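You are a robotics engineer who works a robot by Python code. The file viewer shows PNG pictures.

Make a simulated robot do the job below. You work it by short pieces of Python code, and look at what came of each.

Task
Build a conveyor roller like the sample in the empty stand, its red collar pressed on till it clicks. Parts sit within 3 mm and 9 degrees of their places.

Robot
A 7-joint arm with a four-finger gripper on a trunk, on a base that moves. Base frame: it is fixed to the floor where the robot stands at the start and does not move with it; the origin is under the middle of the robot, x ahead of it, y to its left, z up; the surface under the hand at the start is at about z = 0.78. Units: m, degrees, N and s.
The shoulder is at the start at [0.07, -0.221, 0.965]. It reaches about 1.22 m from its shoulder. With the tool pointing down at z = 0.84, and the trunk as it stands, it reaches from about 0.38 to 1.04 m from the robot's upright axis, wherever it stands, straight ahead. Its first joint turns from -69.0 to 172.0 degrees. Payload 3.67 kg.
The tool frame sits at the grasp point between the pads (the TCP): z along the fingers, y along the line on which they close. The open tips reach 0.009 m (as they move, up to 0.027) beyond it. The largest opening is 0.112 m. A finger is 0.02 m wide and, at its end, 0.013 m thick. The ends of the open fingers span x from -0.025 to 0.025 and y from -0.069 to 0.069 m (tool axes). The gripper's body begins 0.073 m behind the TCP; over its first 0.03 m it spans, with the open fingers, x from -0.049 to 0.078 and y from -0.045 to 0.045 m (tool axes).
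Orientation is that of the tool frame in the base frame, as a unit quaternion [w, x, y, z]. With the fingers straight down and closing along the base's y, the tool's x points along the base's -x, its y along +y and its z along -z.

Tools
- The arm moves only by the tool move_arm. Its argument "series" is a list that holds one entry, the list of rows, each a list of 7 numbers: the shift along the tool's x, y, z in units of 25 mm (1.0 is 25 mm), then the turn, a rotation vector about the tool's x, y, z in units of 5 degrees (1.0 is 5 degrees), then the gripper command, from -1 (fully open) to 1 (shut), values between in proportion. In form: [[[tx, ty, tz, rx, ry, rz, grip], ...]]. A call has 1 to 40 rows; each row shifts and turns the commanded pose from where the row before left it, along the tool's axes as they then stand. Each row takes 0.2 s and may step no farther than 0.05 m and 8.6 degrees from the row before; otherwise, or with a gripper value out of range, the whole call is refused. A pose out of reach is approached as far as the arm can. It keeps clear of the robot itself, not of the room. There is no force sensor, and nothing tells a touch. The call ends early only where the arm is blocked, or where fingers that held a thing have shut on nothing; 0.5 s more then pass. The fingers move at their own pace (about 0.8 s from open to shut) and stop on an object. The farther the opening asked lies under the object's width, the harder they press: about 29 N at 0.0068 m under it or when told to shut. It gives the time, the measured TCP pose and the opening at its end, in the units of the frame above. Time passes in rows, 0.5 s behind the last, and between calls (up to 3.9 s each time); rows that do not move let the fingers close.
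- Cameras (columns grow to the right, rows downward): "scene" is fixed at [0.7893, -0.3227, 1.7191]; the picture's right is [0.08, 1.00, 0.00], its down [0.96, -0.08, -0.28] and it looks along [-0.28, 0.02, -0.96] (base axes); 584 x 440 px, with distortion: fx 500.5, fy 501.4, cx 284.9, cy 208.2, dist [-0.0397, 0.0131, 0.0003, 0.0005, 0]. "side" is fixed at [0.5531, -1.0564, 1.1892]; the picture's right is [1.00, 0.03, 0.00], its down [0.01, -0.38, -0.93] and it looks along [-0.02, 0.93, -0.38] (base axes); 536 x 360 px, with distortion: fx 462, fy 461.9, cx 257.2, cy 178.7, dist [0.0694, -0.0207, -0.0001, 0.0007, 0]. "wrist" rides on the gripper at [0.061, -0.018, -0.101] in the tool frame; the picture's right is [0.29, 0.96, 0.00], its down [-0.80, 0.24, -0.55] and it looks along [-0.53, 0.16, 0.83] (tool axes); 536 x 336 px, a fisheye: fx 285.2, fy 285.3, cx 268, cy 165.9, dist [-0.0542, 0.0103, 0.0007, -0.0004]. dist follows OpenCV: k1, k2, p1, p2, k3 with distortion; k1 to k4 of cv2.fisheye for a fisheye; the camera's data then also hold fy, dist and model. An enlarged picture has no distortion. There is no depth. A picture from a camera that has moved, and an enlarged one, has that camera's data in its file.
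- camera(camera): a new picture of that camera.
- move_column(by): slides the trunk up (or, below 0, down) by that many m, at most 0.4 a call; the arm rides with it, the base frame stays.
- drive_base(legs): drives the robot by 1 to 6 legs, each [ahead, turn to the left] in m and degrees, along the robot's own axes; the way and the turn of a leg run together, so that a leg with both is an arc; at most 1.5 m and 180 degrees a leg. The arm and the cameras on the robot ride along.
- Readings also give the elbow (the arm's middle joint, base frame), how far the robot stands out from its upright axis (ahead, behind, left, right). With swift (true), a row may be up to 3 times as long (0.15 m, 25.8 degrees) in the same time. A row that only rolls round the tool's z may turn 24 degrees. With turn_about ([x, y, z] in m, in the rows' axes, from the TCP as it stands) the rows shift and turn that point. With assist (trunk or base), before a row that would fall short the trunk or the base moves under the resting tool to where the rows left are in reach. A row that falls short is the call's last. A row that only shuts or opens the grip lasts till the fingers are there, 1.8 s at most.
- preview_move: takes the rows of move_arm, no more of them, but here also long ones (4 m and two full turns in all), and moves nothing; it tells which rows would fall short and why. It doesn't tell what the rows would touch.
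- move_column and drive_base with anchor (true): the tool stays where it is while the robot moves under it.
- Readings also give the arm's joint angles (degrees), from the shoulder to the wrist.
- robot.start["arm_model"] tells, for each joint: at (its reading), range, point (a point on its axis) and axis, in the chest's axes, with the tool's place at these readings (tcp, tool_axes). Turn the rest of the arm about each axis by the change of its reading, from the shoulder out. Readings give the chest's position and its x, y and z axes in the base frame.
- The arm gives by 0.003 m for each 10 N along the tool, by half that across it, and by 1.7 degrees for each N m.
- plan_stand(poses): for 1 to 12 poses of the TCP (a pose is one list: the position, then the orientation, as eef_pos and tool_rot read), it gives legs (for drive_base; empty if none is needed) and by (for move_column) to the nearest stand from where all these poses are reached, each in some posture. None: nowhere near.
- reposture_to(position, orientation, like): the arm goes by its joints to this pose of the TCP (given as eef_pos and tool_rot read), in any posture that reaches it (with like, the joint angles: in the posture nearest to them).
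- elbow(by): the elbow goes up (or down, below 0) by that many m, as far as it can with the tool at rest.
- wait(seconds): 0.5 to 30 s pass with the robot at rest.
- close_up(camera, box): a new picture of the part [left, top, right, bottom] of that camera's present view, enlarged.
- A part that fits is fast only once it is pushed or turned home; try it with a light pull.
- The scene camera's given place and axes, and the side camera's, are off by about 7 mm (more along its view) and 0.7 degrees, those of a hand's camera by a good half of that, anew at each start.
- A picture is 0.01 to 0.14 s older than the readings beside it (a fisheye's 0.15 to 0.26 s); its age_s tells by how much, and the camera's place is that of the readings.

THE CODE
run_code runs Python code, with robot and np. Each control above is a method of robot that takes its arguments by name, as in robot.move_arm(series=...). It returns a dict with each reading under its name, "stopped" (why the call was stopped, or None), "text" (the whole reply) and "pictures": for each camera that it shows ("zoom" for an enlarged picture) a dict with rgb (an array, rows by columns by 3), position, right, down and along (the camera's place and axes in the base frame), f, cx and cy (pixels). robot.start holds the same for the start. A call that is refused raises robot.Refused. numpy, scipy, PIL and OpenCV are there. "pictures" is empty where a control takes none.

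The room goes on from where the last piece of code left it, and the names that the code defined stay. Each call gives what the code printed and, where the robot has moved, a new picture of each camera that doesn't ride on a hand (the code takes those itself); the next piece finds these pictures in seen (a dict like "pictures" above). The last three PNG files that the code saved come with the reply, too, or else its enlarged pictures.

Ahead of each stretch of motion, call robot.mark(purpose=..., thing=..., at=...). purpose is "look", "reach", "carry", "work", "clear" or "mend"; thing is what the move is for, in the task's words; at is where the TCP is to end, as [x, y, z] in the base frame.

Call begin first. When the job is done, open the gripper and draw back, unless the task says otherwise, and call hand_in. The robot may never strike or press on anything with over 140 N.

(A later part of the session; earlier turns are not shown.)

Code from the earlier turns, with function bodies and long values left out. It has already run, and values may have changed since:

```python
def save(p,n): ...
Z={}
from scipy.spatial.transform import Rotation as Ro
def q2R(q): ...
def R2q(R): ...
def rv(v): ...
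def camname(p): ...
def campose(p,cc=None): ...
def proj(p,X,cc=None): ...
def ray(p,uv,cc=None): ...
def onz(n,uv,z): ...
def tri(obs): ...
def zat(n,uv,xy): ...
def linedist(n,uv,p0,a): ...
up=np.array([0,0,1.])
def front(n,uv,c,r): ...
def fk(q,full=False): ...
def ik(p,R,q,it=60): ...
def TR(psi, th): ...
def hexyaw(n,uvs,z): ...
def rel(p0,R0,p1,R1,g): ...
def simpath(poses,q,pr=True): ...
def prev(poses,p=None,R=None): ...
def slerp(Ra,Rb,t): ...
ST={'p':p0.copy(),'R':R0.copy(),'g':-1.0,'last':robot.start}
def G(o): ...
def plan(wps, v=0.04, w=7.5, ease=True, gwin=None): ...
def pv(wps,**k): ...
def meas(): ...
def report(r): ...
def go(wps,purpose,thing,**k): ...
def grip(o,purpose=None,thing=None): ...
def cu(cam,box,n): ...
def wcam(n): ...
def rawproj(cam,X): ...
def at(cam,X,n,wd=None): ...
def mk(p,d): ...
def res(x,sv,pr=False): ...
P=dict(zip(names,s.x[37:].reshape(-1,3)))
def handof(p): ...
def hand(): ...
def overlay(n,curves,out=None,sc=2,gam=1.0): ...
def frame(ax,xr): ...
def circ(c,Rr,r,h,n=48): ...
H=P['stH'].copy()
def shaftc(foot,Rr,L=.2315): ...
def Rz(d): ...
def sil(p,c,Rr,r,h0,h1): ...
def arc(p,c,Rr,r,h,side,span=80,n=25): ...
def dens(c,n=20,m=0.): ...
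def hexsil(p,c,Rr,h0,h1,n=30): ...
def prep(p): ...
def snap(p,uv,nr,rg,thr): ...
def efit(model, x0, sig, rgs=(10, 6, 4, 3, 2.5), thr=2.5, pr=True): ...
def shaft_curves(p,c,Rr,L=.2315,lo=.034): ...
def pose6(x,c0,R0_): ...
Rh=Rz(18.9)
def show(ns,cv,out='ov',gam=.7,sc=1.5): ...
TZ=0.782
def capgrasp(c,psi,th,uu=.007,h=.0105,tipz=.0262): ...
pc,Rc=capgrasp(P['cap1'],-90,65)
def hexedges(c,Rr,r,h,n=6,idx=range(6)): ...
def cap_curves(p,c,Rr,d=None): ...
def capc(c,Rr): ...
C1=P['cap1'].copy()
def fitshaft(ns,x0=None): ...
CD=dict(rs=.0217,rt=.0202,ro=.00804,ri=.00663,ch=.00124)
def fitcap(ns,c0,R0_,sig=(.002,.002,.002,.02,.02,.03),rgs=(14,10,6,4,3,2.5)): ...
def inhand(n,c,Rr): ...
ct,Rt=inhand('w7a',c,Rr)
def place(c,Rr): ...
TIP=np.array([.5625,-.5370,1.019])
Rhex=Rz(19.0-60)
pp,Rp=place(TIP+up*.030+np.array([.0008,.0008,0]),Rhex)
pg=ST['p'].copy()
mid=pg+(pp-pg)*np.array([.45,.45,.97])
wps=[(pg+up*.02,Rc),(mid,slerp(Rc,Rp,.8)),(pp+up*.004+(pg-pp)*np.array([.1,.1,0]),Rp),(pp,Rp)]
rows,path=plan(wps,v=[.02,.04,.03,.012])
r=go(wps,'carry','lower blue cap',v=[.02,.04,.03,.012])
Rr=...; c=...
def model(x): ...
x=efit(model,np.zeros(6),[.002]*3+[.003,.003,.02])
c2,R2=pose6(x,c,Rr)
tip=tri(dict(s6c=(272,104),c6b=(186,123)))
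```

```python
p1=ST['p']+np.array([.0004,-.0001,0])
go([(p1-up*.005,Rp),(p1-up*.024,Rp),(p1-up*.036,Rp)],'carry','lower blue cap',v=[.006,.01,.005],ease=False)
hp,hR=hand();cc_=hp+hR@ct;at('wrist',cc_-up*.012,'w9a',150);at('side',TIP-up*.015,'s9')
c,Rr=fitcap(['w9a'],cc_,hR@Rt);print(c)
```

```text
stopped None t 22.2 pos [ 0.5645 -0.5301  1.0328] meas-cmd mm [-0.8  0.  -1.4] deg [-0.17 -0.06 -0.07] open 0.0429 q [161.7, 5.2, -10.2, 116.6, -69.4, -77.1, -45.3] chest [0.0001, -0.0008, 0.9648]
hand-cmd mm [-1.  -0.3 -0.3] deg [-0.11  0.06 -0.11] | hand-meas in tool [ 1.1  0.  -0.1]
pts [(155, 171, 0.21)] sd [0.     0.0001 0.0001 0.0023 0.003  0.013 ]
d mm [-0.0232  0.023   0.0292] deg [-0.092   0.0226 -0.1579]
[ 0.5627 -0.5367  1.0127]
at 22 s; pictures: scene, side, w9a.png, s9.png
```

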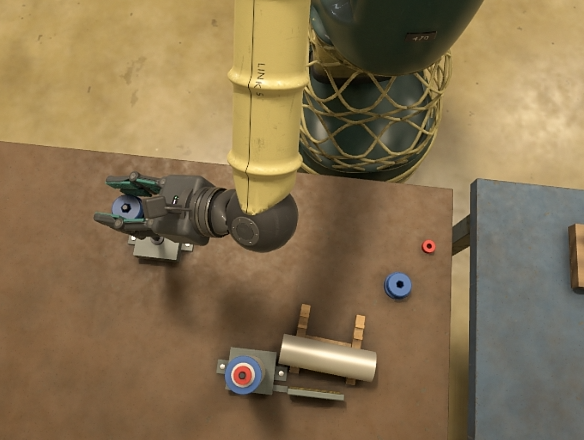

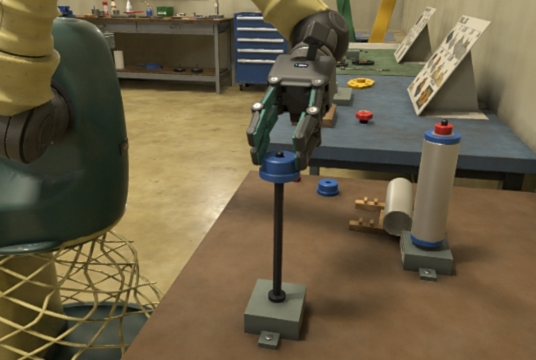

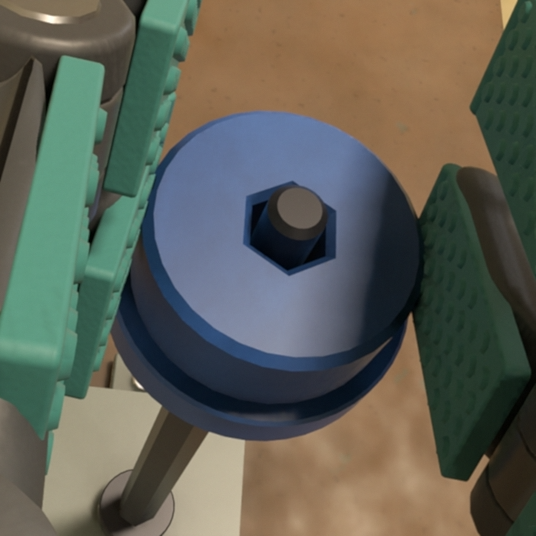

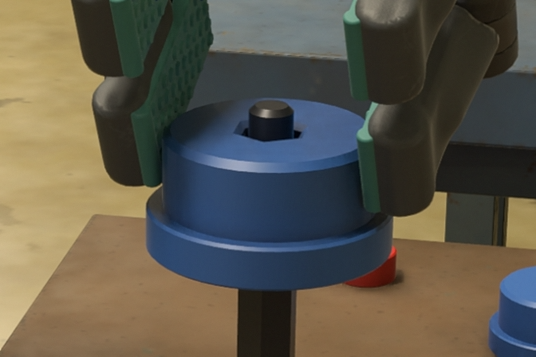

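```python
p1=ST['p'].copy()
go([(p1-up*.02,Rp),(p1-up*.158,Rp),(p1-up*.170,Rp)],'carry','lower blue cap',v=[.012,.02,.008])
hp,hR=hand();cc_=hp+hR@ct;at('wrist',cc_-up*.012,'w10a',150);at('side',H+up*.02,'s10')
c,Rr=fitcap(['w10a'],cc_,hR@Rt);print(c)
# tube, from the fixed cameras
T0=tri(dict(i=(333,244),w_cr=(86,350)));T1=(onz('a',(466,211),T0[2])+onz('a',(457,292),T0[2]))/2;print(T0,T1,np.linalg.norm(T1-T0))
at('scene',T0*.7+T1*.3,'ct0');at('scene',T0*.3+T1*.7,'ct1');at('side',(T0+T1)/2,'st0')
Tc=(T0+T1)/2;RT=frame(T0-T1,up)
def tube_curves(p,c,Rr,L):
    o,_=campose(p);v=Rr.T@(o-c);cs=[dens(k,30) for k in sil(p,c,Rr,.025,-L/2+.003,L/2-.003)]
    for sg in (1,-1): cs.append(arc(p,c,Rr,.0249,sg*(L/2-.0003),-1 if sg*v[2]>L/2 else 1,70))
    return cs
def tubec(c,Rr,L): return [circ(c,Rr,.025,L/2),circ(c,Rr,.022,L/2),circ(c,Rr,.025,-L/2)]
def model(x):
    cc,RR=pose6(x,Tc,RT);return [(Z[n],tube_curves(Z[n],cc,RR,x[6])) for n in ['ct0','ct1','st0']]
x=efit(model,np.r_[np.zeros(6),.16],[.002]*3+[.01]*3+[.002]);Tc,RT=pose6(x,Tc,RT);TL=x[6];print(Tc,RT[:,2],TL)
show(['ct0','ct1','st0'],tubec(Tc,RT,TL),'ov1',sc=1);save(Z['s10'],'s10.png')
print('sign', tri(dict(a=(232,322),q=(183,340))),tri(dict(a=(381,335),q=(306,380))))
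```

```text
stopped None t 24.6 pos [ 0.5652 -0.5296  0.8647] meas-cmd mm [-0.1  0.5  0.5] deg [-0.2   0.04 -0.23] open 0.0429 q [146.2, 6.5, -10.0, 119.8, -74.0, -69.7, -27.6] chest [-0.0001, -0.0008, 0.9652]
hand-cmd mm [-1.2  0.1  1.1] deg [-0.25  0.22 -0.17] | hand-meas in tool [0.9 0.9 0.5]
pts [(128, 171, 0.21)] sd [0.     0.0001 0.0002 0.0024 0.0031 0.0148]
d mm [-0.0419  0.0147 -0.0466] deg [ 0.0671  0.0193 -0.216 ]
[ 0.5623 -0.5363  0.8441]
[ 0.7741 -0.3263  0.8213] [ 0.8172 -0.1718  0.8213] 0.16040431485667048
pts [(75, 110, 0.19), (74, 110, 0.14), (94, 110, 0.37)] sd [0.     0.0001 0.0001 0.0031 0.0096 0.0006 0.0001]
[ 0.7955 -0.2507  0.8217] [-0.273  -0.962   0.0028] 0.15976878838952094
sign [ 0.8467 -0.3229  0.8346] [ 0.8616 -0.2294  0.8303]
at 25 s; pictures: scene, side, st0.png, ov1.png, s10.png
```

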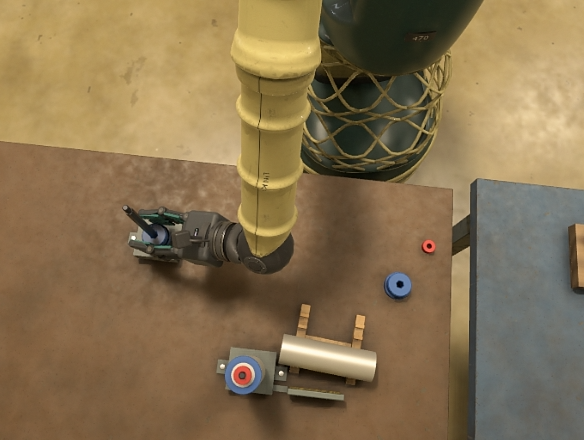

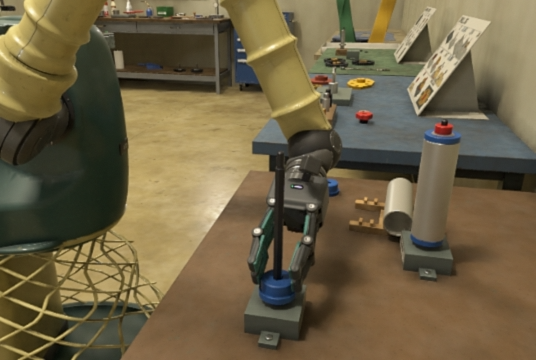

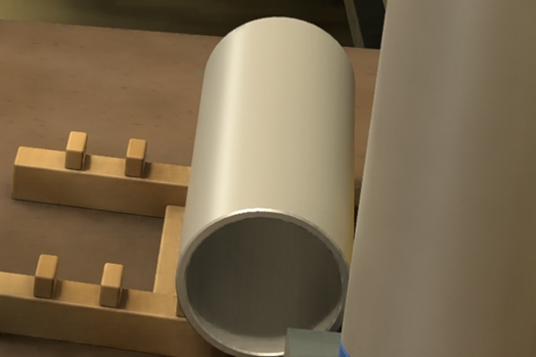

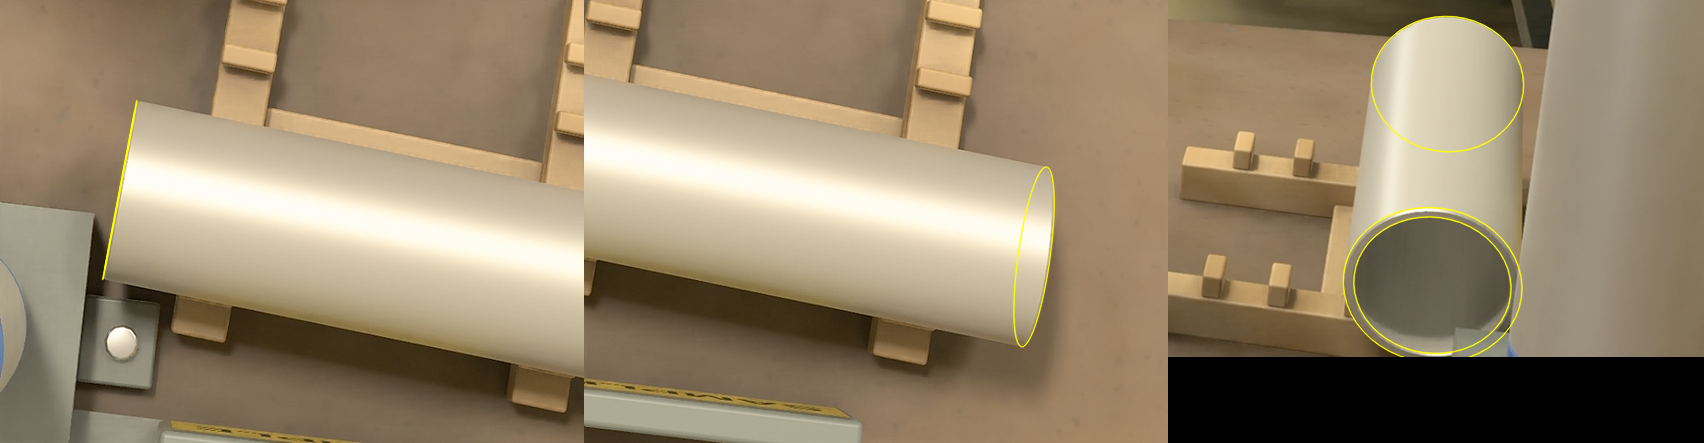

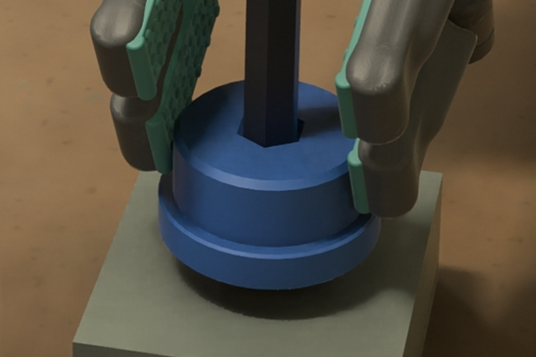

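```python
import itertools
def boxpts(x,y,z,s=.006):
    g=[np.linspace(a_,b_,max(2,int(abs(b_-a_)/s)+1)) for a_,b_ in (x,y,z)];return np.array(list(itertools.product(*g)))
def tipz(o): return .0262-.06+np.sqrt(.06**2-(o/2+.0145-.029)**2)
def handpts(o):
    t=tipz(o);L=[boxpts((-.03,.03),(-.043,.043),(-.15,-.075)),boxpts((-.05,-.03),(-.025,.025),(-.135,-.085)),boxpts((.03,.088),(-.04,.0),(-.135,-.09))]
    for sg in (1,-1):
        L+=[boxpts((-.025,.025),(sg*o/2,sg*(o/2+.013)),(t-.045,t),.004),boxpts((-.026,.026),(sg*(o/2+.004),sg*(o/2+.023)),(t-.06,t-.04))]
    for z in np.arange(-.28,-.149,.02): L.append(circ(np.zeros(3),np.eye(3),.055 if z<-.18 else .04,z,24))
    return np.vstack(L)
OB={'sample':(np.array([.8061,-.3818]),.025,1.02),'shaft':(H[:2],.007,1.02)}
def clear(wps,held=None,**k):
    rows,path=plan(wps,**k);out={}
    pth=[(ST['p'],ST['R'])]+path
    for i,row in enumerate(rows):
      for t in (.5,1):
        p=pth[i][0]*(1-t)+pth[i+1][0]*t;R=slerp(pth[i][1],pth[i+1][1],t)
        for nm,pts in (('hand',handpts(max(.056*(1-row[6]),ST['last']['opening'] if row[6]>.99 else 0))),('held',held)):
            if pts is None: continue
            X=p+pts@R.T
            for n,(c_,r_,zt) in OB.items():
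                dr=np.linalg.norm(X[:,:2]-c_,axis=1)-r_;dz=X[:,2]-zt;d=np.where((dr>0)&(dz>0),np.hypot(dr,dz),np.maximum(dr,dz)).min()
                if d<out.get(nm+'-'+n,(9,))[0]: out[nm+'-'+n]=(round(float(d),4),i)
            d=X[:,2].min()-TZ
            if d<out.get(nm+'-table',(9,))[0]: out[nm+'-table']=(round(float(d),4),i)
    print(len(rows),out)
Rtg=TR(254.2,0)@rv([np.radians(8),0,0]);ptg=Tc-Rtg[:,2]*.013+np.array([.0005,.0007,-.0005])
hd=np.array([Rp[0,2],Rp[1,2],0]);hd/=np.linalg.norm(hd)
Rtp=TR(-104,90);ptp=TIP+up*.088-Rtp[:,2]*.013
print(prev([(ST['p']-hd*.045+up*.02,Rp),(np.array([.69,-.30,.915]),TR(-106,18)),(ptg-Rtg[:,2]*.05,Rtg),(ptg,Rtg),(ptg+up*.04,Rtg),(np.array([.68,-.29,1.02]),TR(-105,35)),(ptp,Rtp),(ptp-up*.2,Rtp)],ST['p'],ST['R']))
grip(.058,'clear','lower blue cap')
wps=[(ST['p']-hd*.04+up*.02,slerp(Rp,Rtg,.08),.066),(np.array([.69,-.30,.915]),TR(-106,18)),(ptg-Rtg[:,2]*.07+np.array([-.008,0,0]),Rtg),(ptg-Rtg[:,2]*.04,Rtg)]
clear(wps,v=[.025,.04,.04,.02])
r=go(wps,'reach','tube',v=[.025,.04,.04,.02])
if r:
    hp,hR=hand();print(hR.T@(Tc-hp));cu('wrist',[150,10,430,290],'w11');at('side',Tc+up*.03,'s11');show(['w11','s11'],tubec(Tc,RT,TL)+sil(Z['w11'],Tc,RT,.025,-.08,.08),'ov1',sc=1)
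```

```text
every row is in reach
stopped None t 25.3 pos [ 0.5655 -0.5299  0.8634] meas-cmd mm [ 0.2  0.2 -0.8] deg [ 0.15  0.11 -0.19] open 0.0576 q [146.3, 6.7, -9.9, 119.7, -73.9, -69.5, -27.8] chest [0.0002, -0.0007, 0.9651]
16 {'hand-sample': (0.0194, 15), 'hand-shaft': (0.0222, 0), 'hand-table': (0.0513, 0)}
stopped None t 29.0 pos [ 0.7886 -0.2492  0.8722] meas-cmd mm [-0.3 -1.2 -1.5] deg [-0.26  0.26  0.21] open 0.0659 q [143.9, 23.1, 20.8, 99.8, -44.7, -50.7, -42.1] chest [0.0002, -0.0, 0.9654]
hand-cmd mm [-1.8 -0.4  0. ] deg [-0.08  0.14  0.14] | hand-meas in tool [-0.4  1.4 -1.8]
[-0.0002 -0.0015  0.0527]
at 29 s; pictures: scene, side, w11.png, s11.png, ov1.png
```

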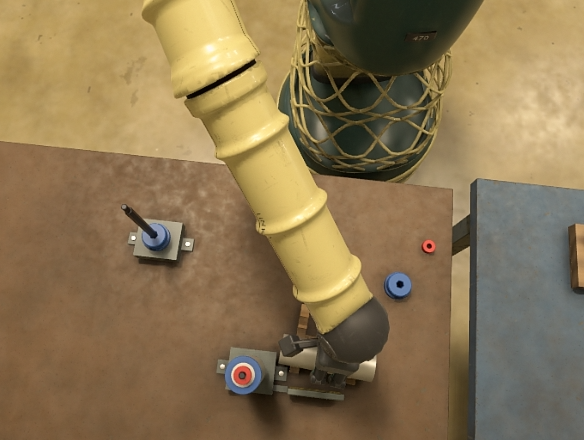

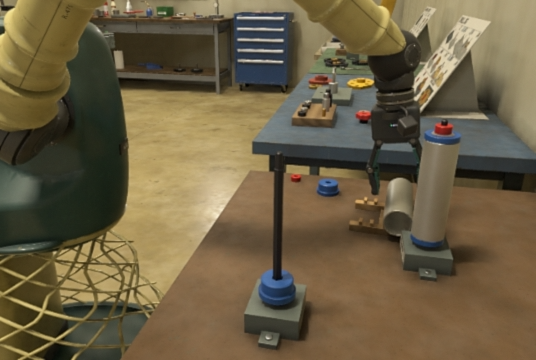

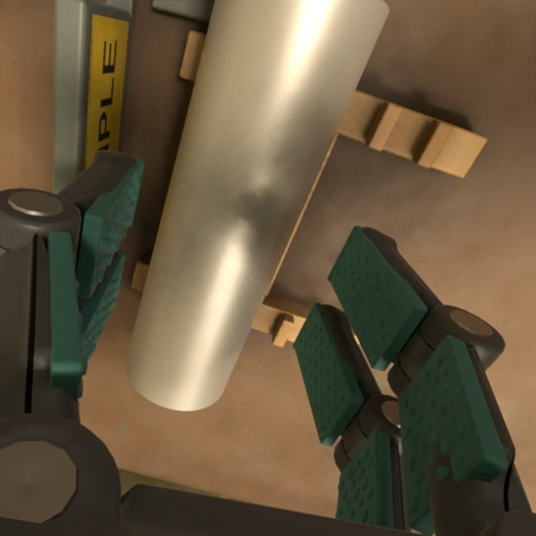

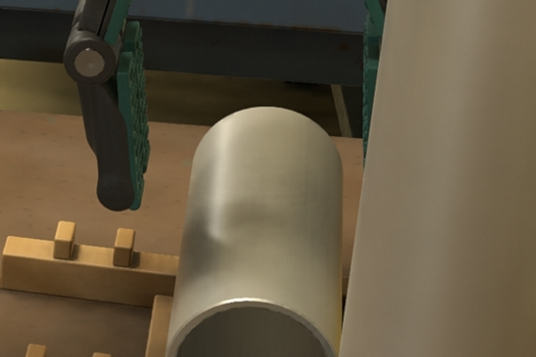

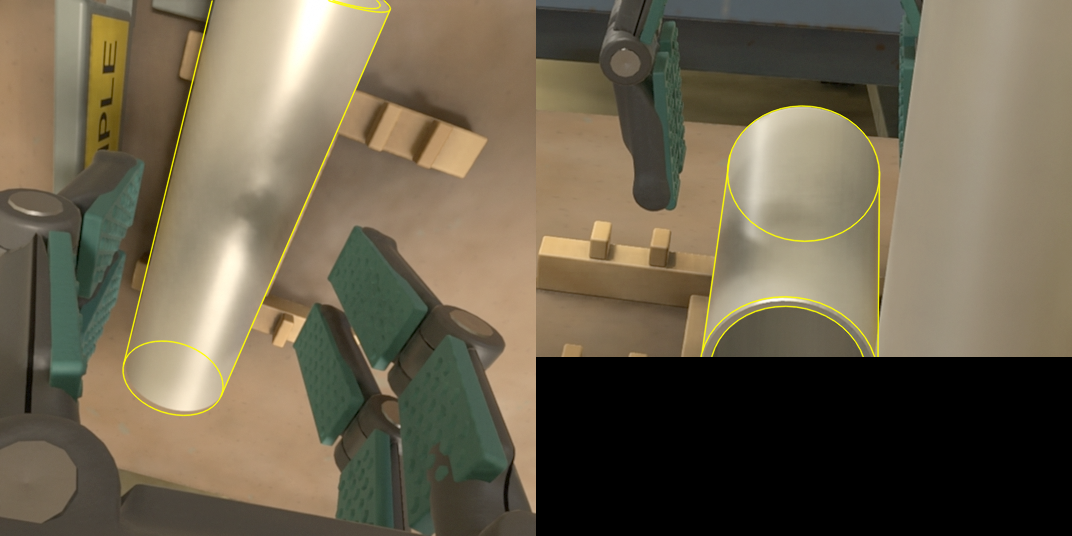

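```python
go([(ptg+Rtg@np.array([0,-.0008,0]),Rtg,.062)],'reach','tube',v=.015)
grip(0);hp,hR=hand();cu('wrist',[150,10,440,300],'w12')
def fittube(ns,c0,R0_,sig=(.002,.002,.002,.01,.01,.01)):
    def model(x):
        cc,RR=pose6(x,c0,R0_);return [(Z[n],tube_curves(Z[n],cc,RR,.16)) for n in ns]
    x=efit(model,np.zeros(6),sig,rgs=(14,10,6,4,3));print('d mm',x[:3]*1e3,'deg',np.degrees(x[3:]));return pose6(x,c0,R0_)
tt=hR.T@(Tc-hp);print(tt)
tt=np.array([tt[0],0,tt[2]]);held=np.vstack([circ(tt,frame(np.array([1.,0,0]),up),.025,h,16) for h in np.linspace(-.08,.08,17)]+[circ(tt,frame(np.array([1.,0,0]),up),r_,-.08,16) for r_ in (0,.012)])
Rtp=TR(-104,90);ptp=TIP+up*.090-Rtp@tt+np.array([.001,.0005,0]);pg=ST['p'].copy()
wps=[(pg+up*.02,Rtg),(pg+np.array([-.025,.0,.075]),slerp(Rtg,Rtp,.04)),(np.array([.68,-.30,1.02]),TR(-105,35)),(ptp+np.array([.006,.02,.012]),TR(-104,86)),(ptp,Rtp)]
VV=[.018,.035,.04,.04,.015];clear(wps,held,v=VV);print(pv(wps,v=VV))
```

```text
stopped None t 30.0 pos [ 0.7951 -0.2493  0.8332] meas-cmd mm [ 0.1  0.4 -1. ] deg [-0.26  0.26  0.21] open 0.063 q [141.0, 22.3, 19.8, 99.7, -45.6, -47.3, -41.5] chest [0.0001, 0.0002, 0.9654]
stopped None t 31.0 pos [ 0.7941 -0.2496  0.8325] meas-cmd mm [-0.9  0.1 -1.7] deg [-0.19  0.17  0.14] open 0.0494 q [141.0, 22.3, 19.8, 99.6, -45.5, -47.4, -41.6] chest [0.0002, 0.0002, 0.9654]
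hand-cmd mm [ 0.1 -0.3 -0.3] deg [-0.    0.2   0.14] | hand-meas in tool [ 0.1 -1.3 -1.3]
[0.0006 0.0011 0.0122]
19 {'hand-sample': (0.016, 0), 'hand-shaft': (0.0655, 18), 'hand-table': (0.0248, 0), 'held-sample': (0.0229, 0), 'held-shaft': (0.009, 18), 'held-table': (0.0184, 0)}
(19, 'every row is in reach')
at 31 s; pictures: scene, side, w12.png
```

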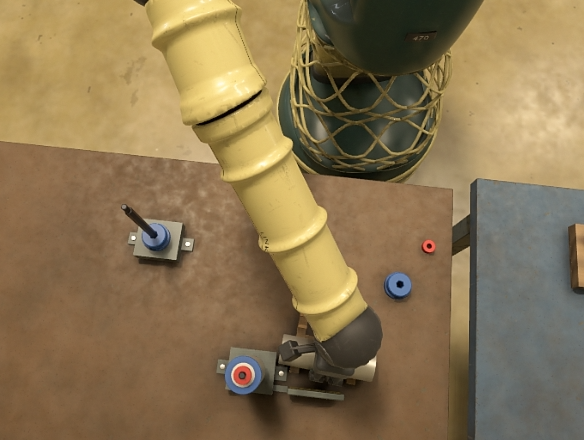

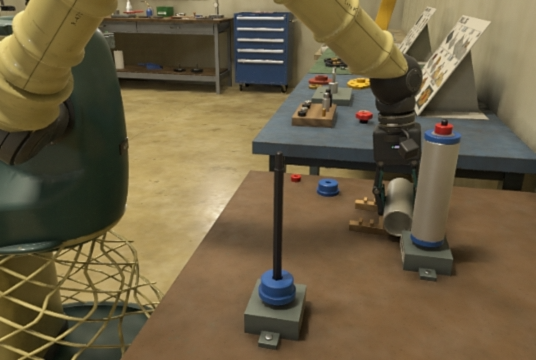

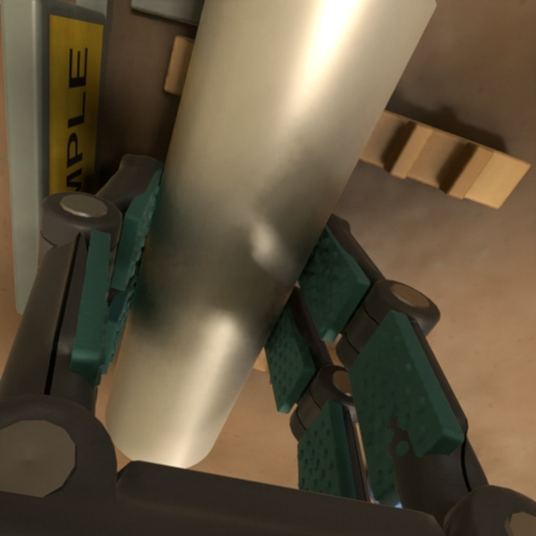

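```python
pl=ptp.copy();pl[2]-=(1.109-.930)
wps2=wps+[(pl,Rtp)];VV2=[.018,.035,.04,.04,.018,.035]
rows,path=plan(wps2,v=VV2);print(np.array([p+R@(tt+[-.08,0,0])-TIP for p,R in path])[11:])
r=go(wps2,'carry','tube',v=VV2)
if r:
    hp,hR=hand();tc=hp+hR@tt;at('side',H+up*.04,'s13');at('side',tc+up*.065,'s13t');at('scene',tc,'c13');at('wrist',H+up*.04,'w13',110)
    Z['c13']['_mask']=lambda u,v:u>0
    RU=frame(hR[:,0],np.array([1.,0,0]))
    def model(x):
        cc,RR=pose6(x,tc,RU);return [(Z[n],tube_curves(Z[n],cc,RR,.16)) for n in ['s13','s13t','c13']]
    x=efit(model,np.zeros(6),[.002]*3+[.01]*3);tc,RU=pose6(x,tc,RU);print(tc,RU[:,2],'bottom-H mm',(tc-RU[:,2]*.08-H)*1e3)
    cv=tubec(tc,RU,.16)+capc(H+up*.032,Rh);show(['s13','s13t'],cv,'ov1',sc=1.3);show(['c13','w13'],cv,'ov2',sc=1.3)
```

```text
[[ 0.0662  0.1776 -0.0135]
 [ 0.048   0.1346 -0.0013]
 [ 0.0319  0.0933  0.0094]
 [ 0.0188  0.057   0.0174]
 [ 0.0093  0.0288  0.0212]
 [ 0.0027  0.0067  0.0167]
 [ 0.001   0.0005  0.0049]
 [ 0.001   0.0005 -0.0134]
 [ 0.001   0.0005 -0.039 ]
 [ 0.001   0.0005 -0.0716]
 [ 0.001   0.0005 -0.1108]
 [ 0.001   0.0005 -0.1469]
 [ 0.001   0.0005 -0.169 ]]
stopped None t 36.3 pos [ 0.5656 -0.5259  0.9283] meas-cmd mm [-0.8 -1.2 -1.1] deg [0.06 0.05 0.04] open 0.0494 q [143.0, 2.2, -9.5, 120.9, -83.7, -88.2, -22.5] chest [0.0, 0.0001, 0.9654]
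hand-cmd mm [-1.6 -1.6  0.1] deg [0.1  0.02 0.01] | hand-meas in tool [1.2 0.6 0.6]
pts [(40, 110, 0.17), (35, 110, 0.78), (92, 110, 0.28)] sd [0.     0.     0.0001 0.0008 0.0006 0.01  ]
[ 0.5622 -0.5386  0.9306] [-0.0013 -0.0021  1.    ] bottom-H mm [ 0.1267 -1.7952 38.5925]
at 36 s; pictures: scene, side, w13.png, ov1.png, ov2.png
```

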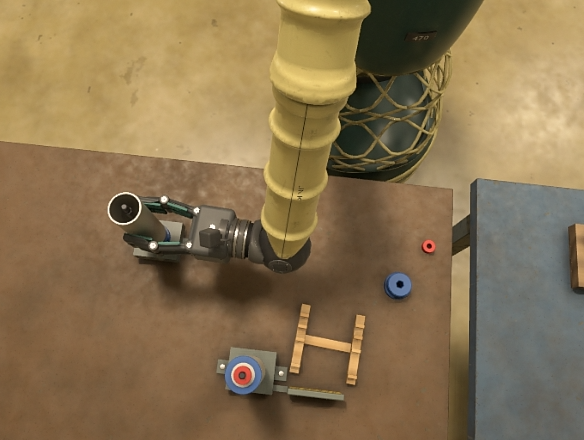

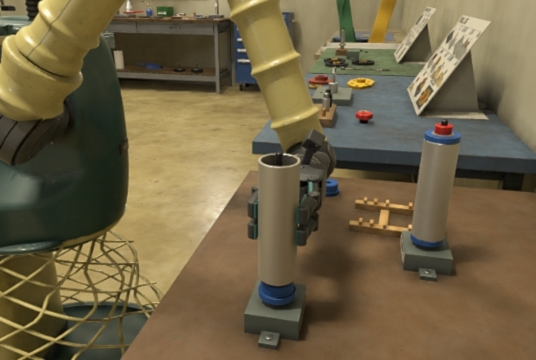

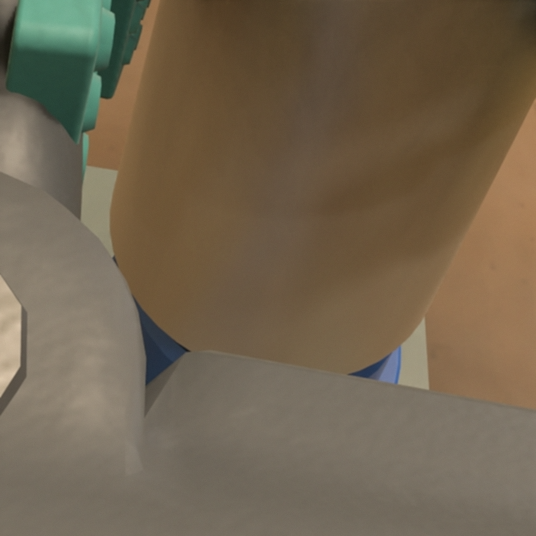

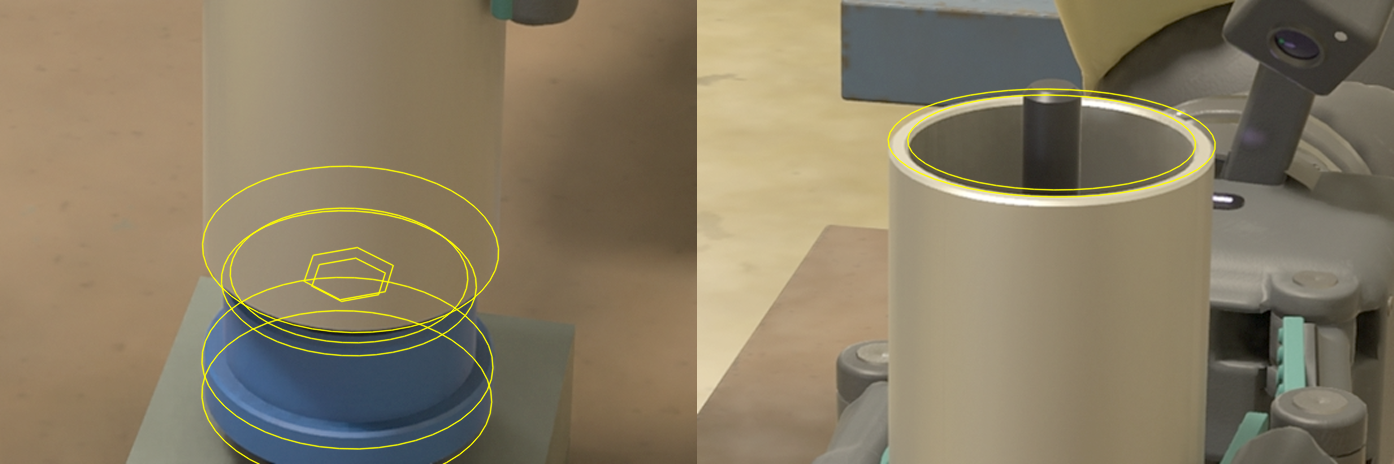

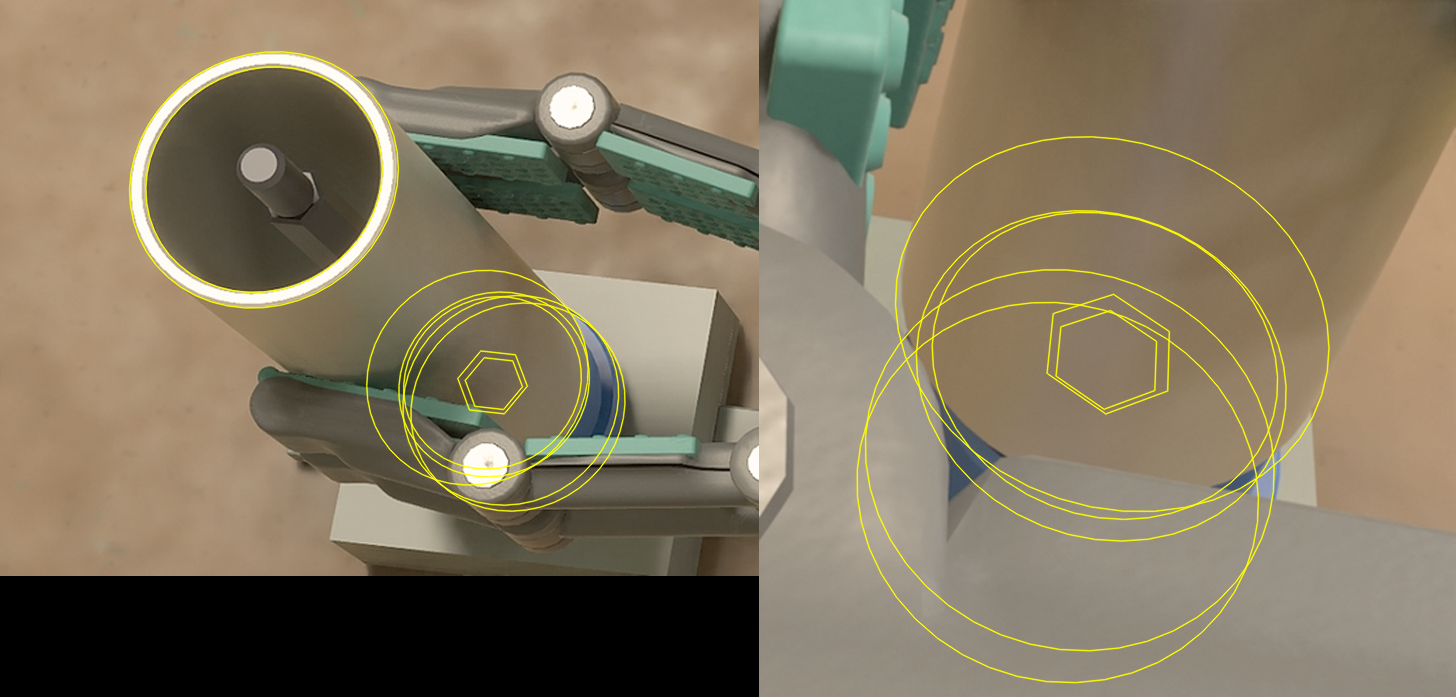

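```python
p1=ST['p']+np.array([0,.0014,0])
go([(p1-up*.004,Rtp),(p1-up*.012,Rtp),(p1-up*.0245,Rtp)],'carry','tube',v=[.003,.004,.006],ease=False)
hp,hR=hand();tc=hp+hR@tt;at('side',H+up*.03,'s14');at('side',tc+up*.085,'s14t');at('scene',tc+up*.02,'c14')
def model(x):
    cc,RR=pose6(x,tc,np.eye(3));return [(Z[n],tube_curves(Z[n],cc,RR,.1595)) for n in ['s14','s14t','c14']]
x=efit(model,np.zeros(6),[.002]*3+[.01]*3);tc,RU=pose6(x,tc,np.eye(3));print(tc,RU[:,2],'bottom-H mm',(tc-RU[:,2]*.08-H)*1e3)
```

```text
stopped None t 37.8 pos [ 0.5654 -0.5226  0.9062] meas-cmd mm [-1.   0.7  1.3] deg [-0.05  0.06 -0.07] open 0.0494 q [140.4, 1.9, -9.4, 120.6, -83.3, -87.8, -20.4] chest [-0.0002, 0.0008, 0.9663]
hand-cmd mm [-0.5 -0.9  3.1] deg [-0.05  0.06  0.02] | hand-meas in tool [ 1.8 -0.9  1.4]
pts [(45, 110, 0.38), (36, 110, 0.42), (89, 110, 0.36)] sd [0.     0.     0.0001 0.0008 0.0006 0.01  ]
[ 0.5626 -0.5368  0.909 ] [-0.0015 -0.0003  1.    ] bottom-H mm [ 0.5442 -0.1361 17.058 ]
at 38 s; pictures: scene, side, s14.png, s14t.png, c14.png
```

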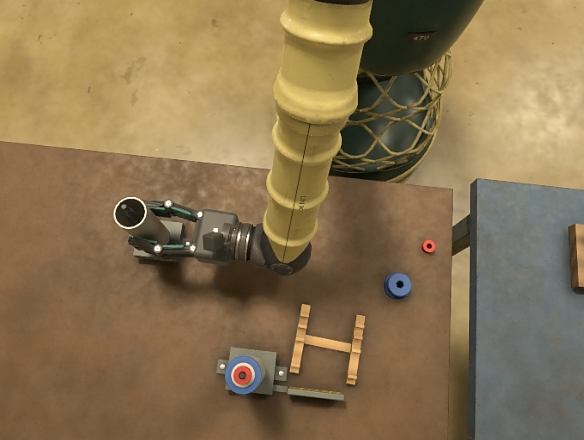

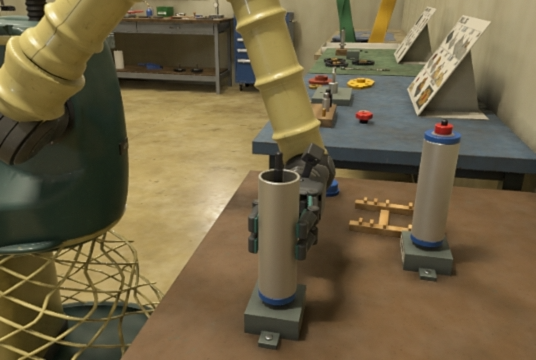

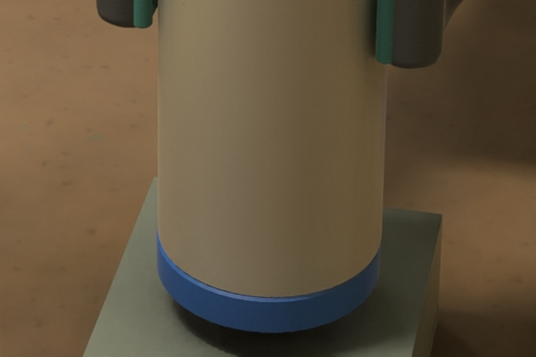

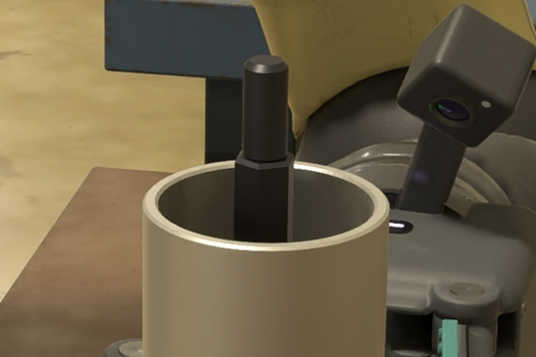

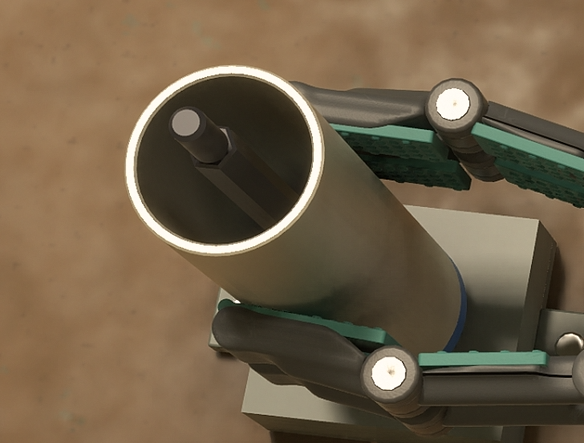

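```python
cu('scene',[430,150,527,223],'bt1');cu('side',[220,115,310,175],'bt2');at('scene',P['cap2'],'c15')
C2,R2=fitcap(['c15','d'],P['cap2'],Rz(3.8),sig=(.002,.002,.0001,.001,.001,.05),rgs=(5,3,2.5,2))
hp,hR=handof(ST['w']);at('scene',hp-hR[:,2]*.2,'c15w',150)
o=overlay('c15w',[circ(hp-hR[:,2]*.222,np.eye(3),.05,0),circ(hp-hR[:,2]*.222,np.eye(3),.06,0)],'ov1',sc=1);save(Z['bt1'],'bt1.png');save(Z['bt2'],'bt2.png')
```

```text
pts [(171, 171, 0.14), (171, 171, 0.17)] sd [0.     0.     0.0001 0.001  0.001  0.0174]
d mm [ 0.1549 -0.1386 -0.022 ] deg [ 0.0083 -0.0021  0.2625]
at 38 s; pictures: ov1.png, bt1.png, bt2.png
```

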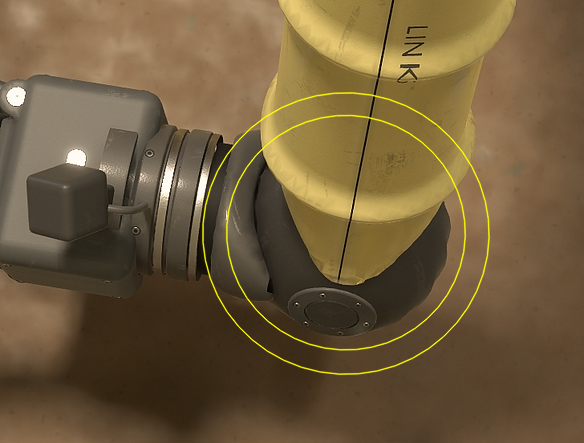

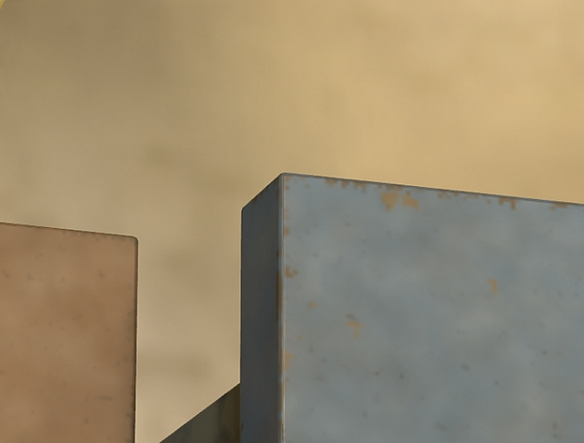

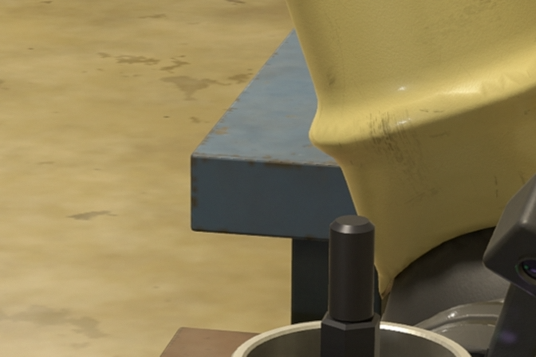

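```python
B0=tri(dict(bt1=(282,173),bt2=(191,155)));print(B0,tri(dict(bt1=(282,173),w_rf=(397,69))),onz('bt1',(281,440),B0[2]),onz('d',(570,440),B0[2]),onz('bt1',(137,237),TZ),onz('bt1',(135,440),TZ))
B1=onz('bt1',(281,440),B0[2]);be=(B1-B0)/np.linalg.norm(B1-B0);bn=np.cross(up,be);print(bn)
for psi in (-100,-120,-135,-150,-165,-70,-55,-40):
  for th in (72,65):
    p_,R_=capgrasp(C2,psi,th,.006,.0102);w_=p_-R_[:,2]*.222
    dy=-(w_-B0)@bn;dz=w_[2]-B0[2];print(psi,th,w_,'wrist centre to bench %.3f'%(np.hypot(max(dy,0),max(dz,0))))
```

```text
[0.5064 0.0543 0.8522] [0.5009 0.0678 0.8139] [0.5901 0.0378 0.8522] [ 0.7301 -0.001   0.8522] [0.5019 0.0336 0.782 ] [0.5704 0.0206 0.782 ]
[ 0.1937  0.9811 -0.    ]
-100 72 [0.7193 0.1145 0.8931] wrist centre to bench 0.041
-100 65 [0.7169 0.1008 0.9201] wrist centre to bench 0.068
-120 72 [0.7919 0.0881 0.8931] wrist centre to bench 0.041
-120 65 [0.7849 0.076  0.9201] wrist centre to bench 0.068
-135 72 [0.8379 0.0528 0.8931] wrist centre to bench 0.041
-135 65 [0.8281 0.0429 0.9201] wrist centre to bench 0.068
-150 72 [0.8733 0.0067 0.8931] wrist centre to bench 0.041
-150 65 [ 0.8612 -0.0003  0.9201] wrist centre to bench 0.068
-165 72 [ 0.8955 -0.0469  0.8931] wrist centre to bench 0.047
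-165 65 [ 0.882  -0.0505  0.9201] wrist centre to bench 0.074
-70 72 [0.6047 0.1045 0.8931] wrist centre to bench 0.041
-70 65 [0.6094 0.0914 0.9201] wrist centre to bench 0.068
-55 72 [0.5532 0.0777 0.8931] wrist centre to bench 0.041
-55 65 [0.5612 0.0662 0.9201] wrist centre to bench 0.068
-40 72 [0.5104 0.0385 0.8931] wrist centre to bench 0.043
-40 65 [0.5211 0.0295 0.9201] wrist centre to bench 0.071
at 38 s; pictures: none, as the robot has not moved
```

```python
def hdg(psi): return np.array([np.cos(np.radians(psi)),np.sin(np.radians(psi)),0])
def tipgrasp(pt,psi,th,x0,tz=.0262):
    R=TR(psi,th);return pt-R@np.array([x0,0,tz]),R
q=np.array(ST['last']['joint angles'])
for spot,psi,thc in [((.555,-.30),-118,-45),((.57,-.30),-128,-45),((.59,-.29),-115,-40)]:
    S=np.array([*spot,TZ+.025])
    pa,Ra=tipgrasp(C2-up*.011,psi,-16,-.013)
    pb,Rb=tipgrasp(S,psi,77,-.013);pm_,Rm_=tipgrasp(S+up*.01,psi,15,0);pc_,Rc_=tipgrasp(S,psi,thc,.013)
    poses=[(ST['p']-Rtp[:,2]*.06,Rtp),(pa+up*.07,Ra),(pa,Ra),(pa+up*.04,Ra),(pb+up*.03,Rb),(pb,Rb),(pm_,Rm_),(pc_,Rc_),(pc_+up*.04,Rc_)]
    poses.append(tipgrasp(TIP+up*.03,psi,thc+78.4,.013))
    print(spot,psi,prev(poses,ST['p'],ST['R']));simpath(poses,q)
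```

```text
(0.555, -0.3) -118 every row is in reach
   [140.  -1.  -4. 119. -78. -91. -21.] err 0.0000 elbow [ 0.43 -0.21  1.34]
   [147.  31.  32. 116. -44. -43. -17.] err 0.0000 elbow [ 0.34 -0.47  1.33]
   [143.  29.  29. 118. -48. -35. -15.] err 0.0000 elbow [ 0.37 -0.45  1.32]
   [146.  30.  31. 117. -46. -40. -17.] err 0.0000 elbow [ 0.36 -0.46  1.33]
   [138.  -5.  12. 113. -50. -96. -16.] err 0.0000 elbow [ 0.44 -0.17  1.32]
   [135.  -5.  11. 112. -50. -95. -14.] err 0.0000 elbow [ 0.46 -0.17  1.3 ]
   [156.  28.  15. 125. -53. -60. -18.] err 0.0000 elbow [ 0.29 -0.46  1.37]
   [170.  93.  15. 133. -72. -54. -24.] err 0.0001 elbow [ 0.1  -0.74  0.94]
   [170.  91.  20. 133. -68. -56. -23.] err 0.0000 elbow [ 0.1  -0.74  0.96]
   [ 166.   46.   19.  107.  -69. -106.  -37.] err 0.0000 elbow [ 0.19 -0.59  1.32]
(0.57, -0.3) -128 every row is in reach
   [140.  -1.  -4. 119. -78. -91. -21.] err 0.0000 elbow [ 0.43 -0.21  1.34]
   [150.  28.  29. 118. -44. -39.  -7.] err 0.0000 elbow [ 0.33 -0.45  1.35]
   [145.  25.  26. 119. -48. -31.  -4.] err 0.0000 elbow [ 0.37 -0.43  1.34]
   [148.  27.  28. 119. -46. -36.  -6.] err 0.0000 elbow [ 0.35 -0.44  1.35]
   [ 135.   -1.   11.  106.  -45. -103.  -15.] err 0.0000 elbow [ 0.46 -0.2   1.3 ]
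   [ 132.   -1.   11.  106.  -45. -101.  -13.] err 0.0000 elbow [ 0.48 -0.2   1.29]
   [154.  28.  16. 122. -50. -61. -12.] err 0.0000 elbow [ 0.31 -0.45  1.37]
   [170.  92.  15. 135. -81. -50.  -9.] err 0.0001 elbow [ 0.1  -0.74  0.95]
   [170.  90.  19. 135. -77. -52.  -9.] err 0.0000 elbow [ 0.11 -0.74  0.97]
   [ 164.   45.   19.  103.  -65. -108.  -30.] err 0.0000 elbow [ 0.2  -0.58  1.32]
(0.59, -0.29) -115 every row is in reach
   [140.  -1.  -4. 119. -78. -91. -21.] err 0.0000 elbow [ 0.43 -0.21  1.34]
   [147.  31.  33. 116. -44. -44. -21.] err 0.0000 elbow [ 0.34 -0.48  1.33]
   [142.  29.  30. 117. -48. -36. -19.] err 0.0000 elbow [ 0.38 -0.46  1.31]
   [145.  31.  31. 117. -46. -41. -20.] err 0.0000 elbow [ 0.36 -0.47  1.32]
   [136.  -7.  12. 109. -52. -97. -19.] err 0.0000 elbow [ 0.45 -0.16  1.31]
   [134.  -7.  11. 108. -52. -95. -17.] err 0.0000 elbow [ 0.47 -0.15  1.29]
   [153.  26.  17. 121. -53. -60. -21.] err 0.0000 elbow [ 0.32 -0.44  1.37]
   [163.  70.  12. 128. -54. -38. -38.] err 0.0000 elbow [ 0.16 -0.71  1.14]
   [167.  69.  13. 128. -51. -42. -37.] err 0.0000 elbow [ 0.15 -0.71  1.14]
   [168.  35.   9. 108. -66. -97. -43.] err 0.0001 elbow [ 0.19 -0.52  1.38]
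at 38 s; pictures: scene, side
```

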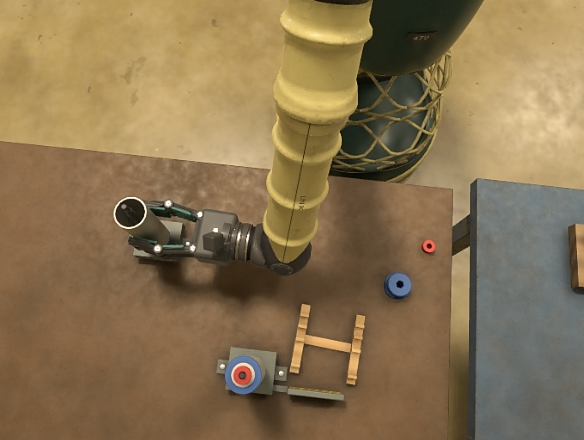

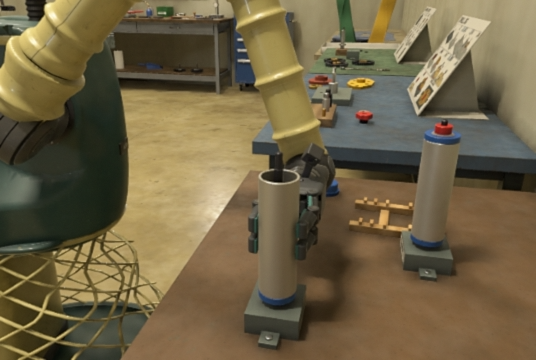

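```python
def benchd(X):
    dy=-(X-B0)@bn;dz=X[:,2]-B0[2];return np.where((dy>0)&(dz>0),np.hypot(dy,dz),np.maximum(dy,dz)).min()
def handpts(o):
    t=tipz(o);L=[boxpts((-.03,.03),(-.043,.043),(-.14,-.075)),boxpts((-.05,-.03),(-.025,.025),(-.135,-.085)),boxpts((.03,.088),(-.04,.0),(-.135,-.09))]
    for sg in (1,-1):
        L+=[boxpts((-.025,.025),(sg*o/2,sg*(o/2+.013)),(t-.045,t),.004),boxpts((-.026,.026),(sg*(o/2+.004),sg*(o/2+.023)),(t-.06,t-.04))]
    for z in np.arange(-.22,-.139,.01): L.append(circ(np.zeros(3),np.eye(3),.04 if z<-.165 else .034,z,24))
    for z in np.arange(-.05,.051,.01): L.append(circ(np.zeros(3),np.eye(3),np.sqrt(max(.0505**2-z*z,0)),z-.222,24))
    return np.vstack(L)
for psi1,tha in [(-160,65),(-170,65),(-178,68),(-20,68),(-10,68)]:
    pa,Ra=capgrasp(C2,psi1,tha,.005,.0102);S=np.array([.60,-.32,TZ+.025]);psi=-125 if psi1<-90 else -90
    pb,Rb=tipgrasp(S,psi,-20,-.02);pc_,Rc_=tipgrasp(S,psi,65,-.013)
    poses=[(ST['p']-Rtp[:,2]*.06,Rtp),(pa+up*.07,Ra),(pa,Ra),(pa+up*.04,Ra),(pb+up*.03,Rb),(pb,Rb),(pc_,Rc_),(pc_+up*.04,Rc_),tipgrasp(TIP+up*.03,psi,-13,-.013)]
    print(psi1,tha,'bench',benchd(pa+handpts(.06)@Ra.T),prev(poses,ST['p'],ST['R']));simpath(poses,q)
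```

```text
-160 65 bench 0.010667644715994715 would fall short: row 2 (row 2: the arm would meet the robot's body; short by 0.007 m and 1.0 degrees; another posture of the arm reaches the last pose; with assist the robot looks for a place from which the rows are in reach)
   [140.  -1.  -4. 119. -78. -91. -21.] err 0.0000 elbow [ 0.43 -0.21  1.34]
   [ 130.  -19.   -4.   77.    0. -115.  -17.] err 0.0034 elbow [ 0.47 -0.05  1.25]
   [ 124.  -20.   -4.   76.    1. -111.  -15.] err 0.0000 elbow [ 0.49 -0.05  1.21]
   [ 127.  -19.   -4.   77.    0. -114.  -16.] err 0.0000 elbow [ 0.48 -0.05  1.23]
   [167.  28.  -9. 127. -13. -29. -62.] err 0.0000 elbow [ 0.21 -0.47  1.4 ]
   [164.  29.  -9. 127. -13. -25. -62.] err 0.0000 elbow [ 0.23 -0.48  1.39]
   [136. -23. -10. 106. -26. -76. -39.] err 0.0000 elbow [ 0.43 -0.02  1.29]
   [139. -23. -10. 106. -27. -78. -41.] err 0.0000 elbow [ 0.41 -0.03  1.31]
   [ 170.    6.  -40.  105.   16.  -66. -102.] err 0.0000 elbow [ 0.19 -0.3   1.47]
-170 65 bench 0.029222906660474075 would fall short: row 2 (row 2: joint 6 at its end (1 is at the shoulder); short by 0.048 m and 9.0 degrees; another posture of the arm reaches the last pose; with assist the robot looks for a place from which the rows are in reach)
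   [140.  -1.  -4. 119. -78. -91. -21.] err 0.0000 elbow [ 0.43 -0.21  1.34]
   [ 130.  -12.    1.   77.    4. -115.   -4.] err 0.0143 elbow [ 0.48 -0.11  1.27]
   [ 124.   -8.    7.   76.   -0. -112.    2.] err 0.0028 elbow [ 0.52 -0.15  1.22]
   [ 126.   -8.    8.   76.   -0. -115.    2.] err 0.0000 elbow [ 0.5  -0.15  1.24]
   [168.  38.  -3. 127. -34. -33. -42.] err 0.0000 elbow [ 0.19 -0.55  1.36]
   [165.  38.  -4. 127. -35. -30. -42.] err 0.0000 elbow [ 0.21 -0.55  1.35]
   [137. -13.  -1. 106. -36. -82. -29.] err 0.0000 elbow [ 0.44 -0.11  1.31]
   [141. -12.  -1. 106. -36. -84. -31.] err 0.0000 elbow [ 0.42 -0.11  1.33]
   [ 170.    6.  -40.  105.   16.  -66. -102.] err 0.0000 elbow [ 0.19 -0.3   1.47]
-178 68 bench 0.04215955782273973 would fall short: row 2, 3, 4 (row 2: the arm would meet the robot's body; short by 0.098 m and 20.0 degrees; another posture of the arm reaches the last pose; with assist the robot looks for a place from which the rows are in reach)
   [140.  -1.  -4. 119. -78. -91. -21.] err 0.0000 elbow [ 0.43 -0.21  1.34]
   [ 127.    6.   22.   77.   -2. -115.   22.] err 0.0351 elbow [ 0.5  -0.27  1.25]
   [ 121.    1.   16.   75.   -0. -114.   15.] err 0.0186 elbow [ 0.53 -0.22  1.2 ]
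   [ 124.    5.   22.   76.   -3. -115.   20.] err 0.0124 elbow [ 0.52 -0.26  1.22]
   [167.  57.   9. 127. -58. -48. -21.] err 0.0000 elbow [ 0.17 -0.65  1.24]
   [164.  57.   8. 127. -61. -44. -20.] err 0.0000 elbow [ 0.18 -0.65  1.24]
   [135.   5.  13. 106. -50. -95. -15.] err 0.0000 elbow [ 0.46 -0.26  1.31]
   [139.   5.  14. 106. -49. -97. -17.] err 0.0000 elbow [ 0.44 -0.26  1.33]
   [ 170.   80.   40.  105.  -64. -104.  -29.] err 0.0001 elbow [ 0.12 -0.73  1.07]
-20 68 bench 0.055244881433261665 every row is in reach
   [140.  -1.  -4. 119. -78. -91. -21.] err 0.0000 elbow [ 0.43 -0.21  1.34]
   [ 153.   -3.   27.  135. -127.  -62.  -23.] err 0.0000 elbow [ 0.33 -0.18  1.41]
   [ 144.   -6.   25.  135. -131.  -68.  -16.] err 0.0000 elbow [ 0.4  -0.16  1.37]
   [ 149.   -4.   26.  135. -129.  -65.  -20.] err 0.0000 elbow [ 0.36 -0.17  1.39]
   [159.  57.  15. 118. -46. -58. -65.] err 0.0000 elbow [ 0.21 -0.65  1.23]
   [156.  57.  15. 119. -48. -55. -65.] err 0.0000 elbow [ 0.22 -0.65  1.22]
   [144.  -7.  10. 122. -69. -71. -21.] err 0.0000 elbow [ 0.4  -0.15  1.36]
   [148.  -6.  11. 123. -68. -73. -25.] err 0.0000 elbow [ 0.37 -0.16  1.38]
   [ 170.   74.   34.   99.  -57. -105.  -67.] err 0.0001 elbow [ 0.13 -0.72  1.12]
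-10 68 bench 0.06939670927718937 every row is in reach
   [140.  -1.  -4. 119. -78. -91. -21.] err 0.0000 elbow [ 0.43 -0.21  1.34]
   [ 154.    1.   24.  138. -141.  -60.  -21.] err 0.0000 elbow [ 0.33 -0.21  1.42]
   [ 144.   -2.   23.  137. -145.  -67.  -16.] err 0.0000 elbow [ 0.4  -0.19  1.37]
   [ 150.   -0.   24.  138. -143.  -63.  -19.] err 0.0000 elbow [ 0.36 -0.2   1.4 ]
   [160.  53.  11. 118. -42. -55. -68.] err 0.0000 elbow [ 0.21 -0.63  1.26]
   [158.  53.  11. 119. -43. -52. -69.] err 0.0000 elbow [ 0.22 -0.63  1.25]
   [145. -15.   6. 122. -64. -64. -25.] err 0.0000 elbow [ 0.39 -0.09  1.36]
   [149. -13.   7. 123. -63. -66. -28.] err 0.0000 elbow [ 0.36 -0.1   1.38]
   [ 170.   74.   34.   99.  -57. -105.  -67.] err 0.0001 elbow [ 0.13 -0.72  1.12]
at 38 s; pictures: scene, side
```

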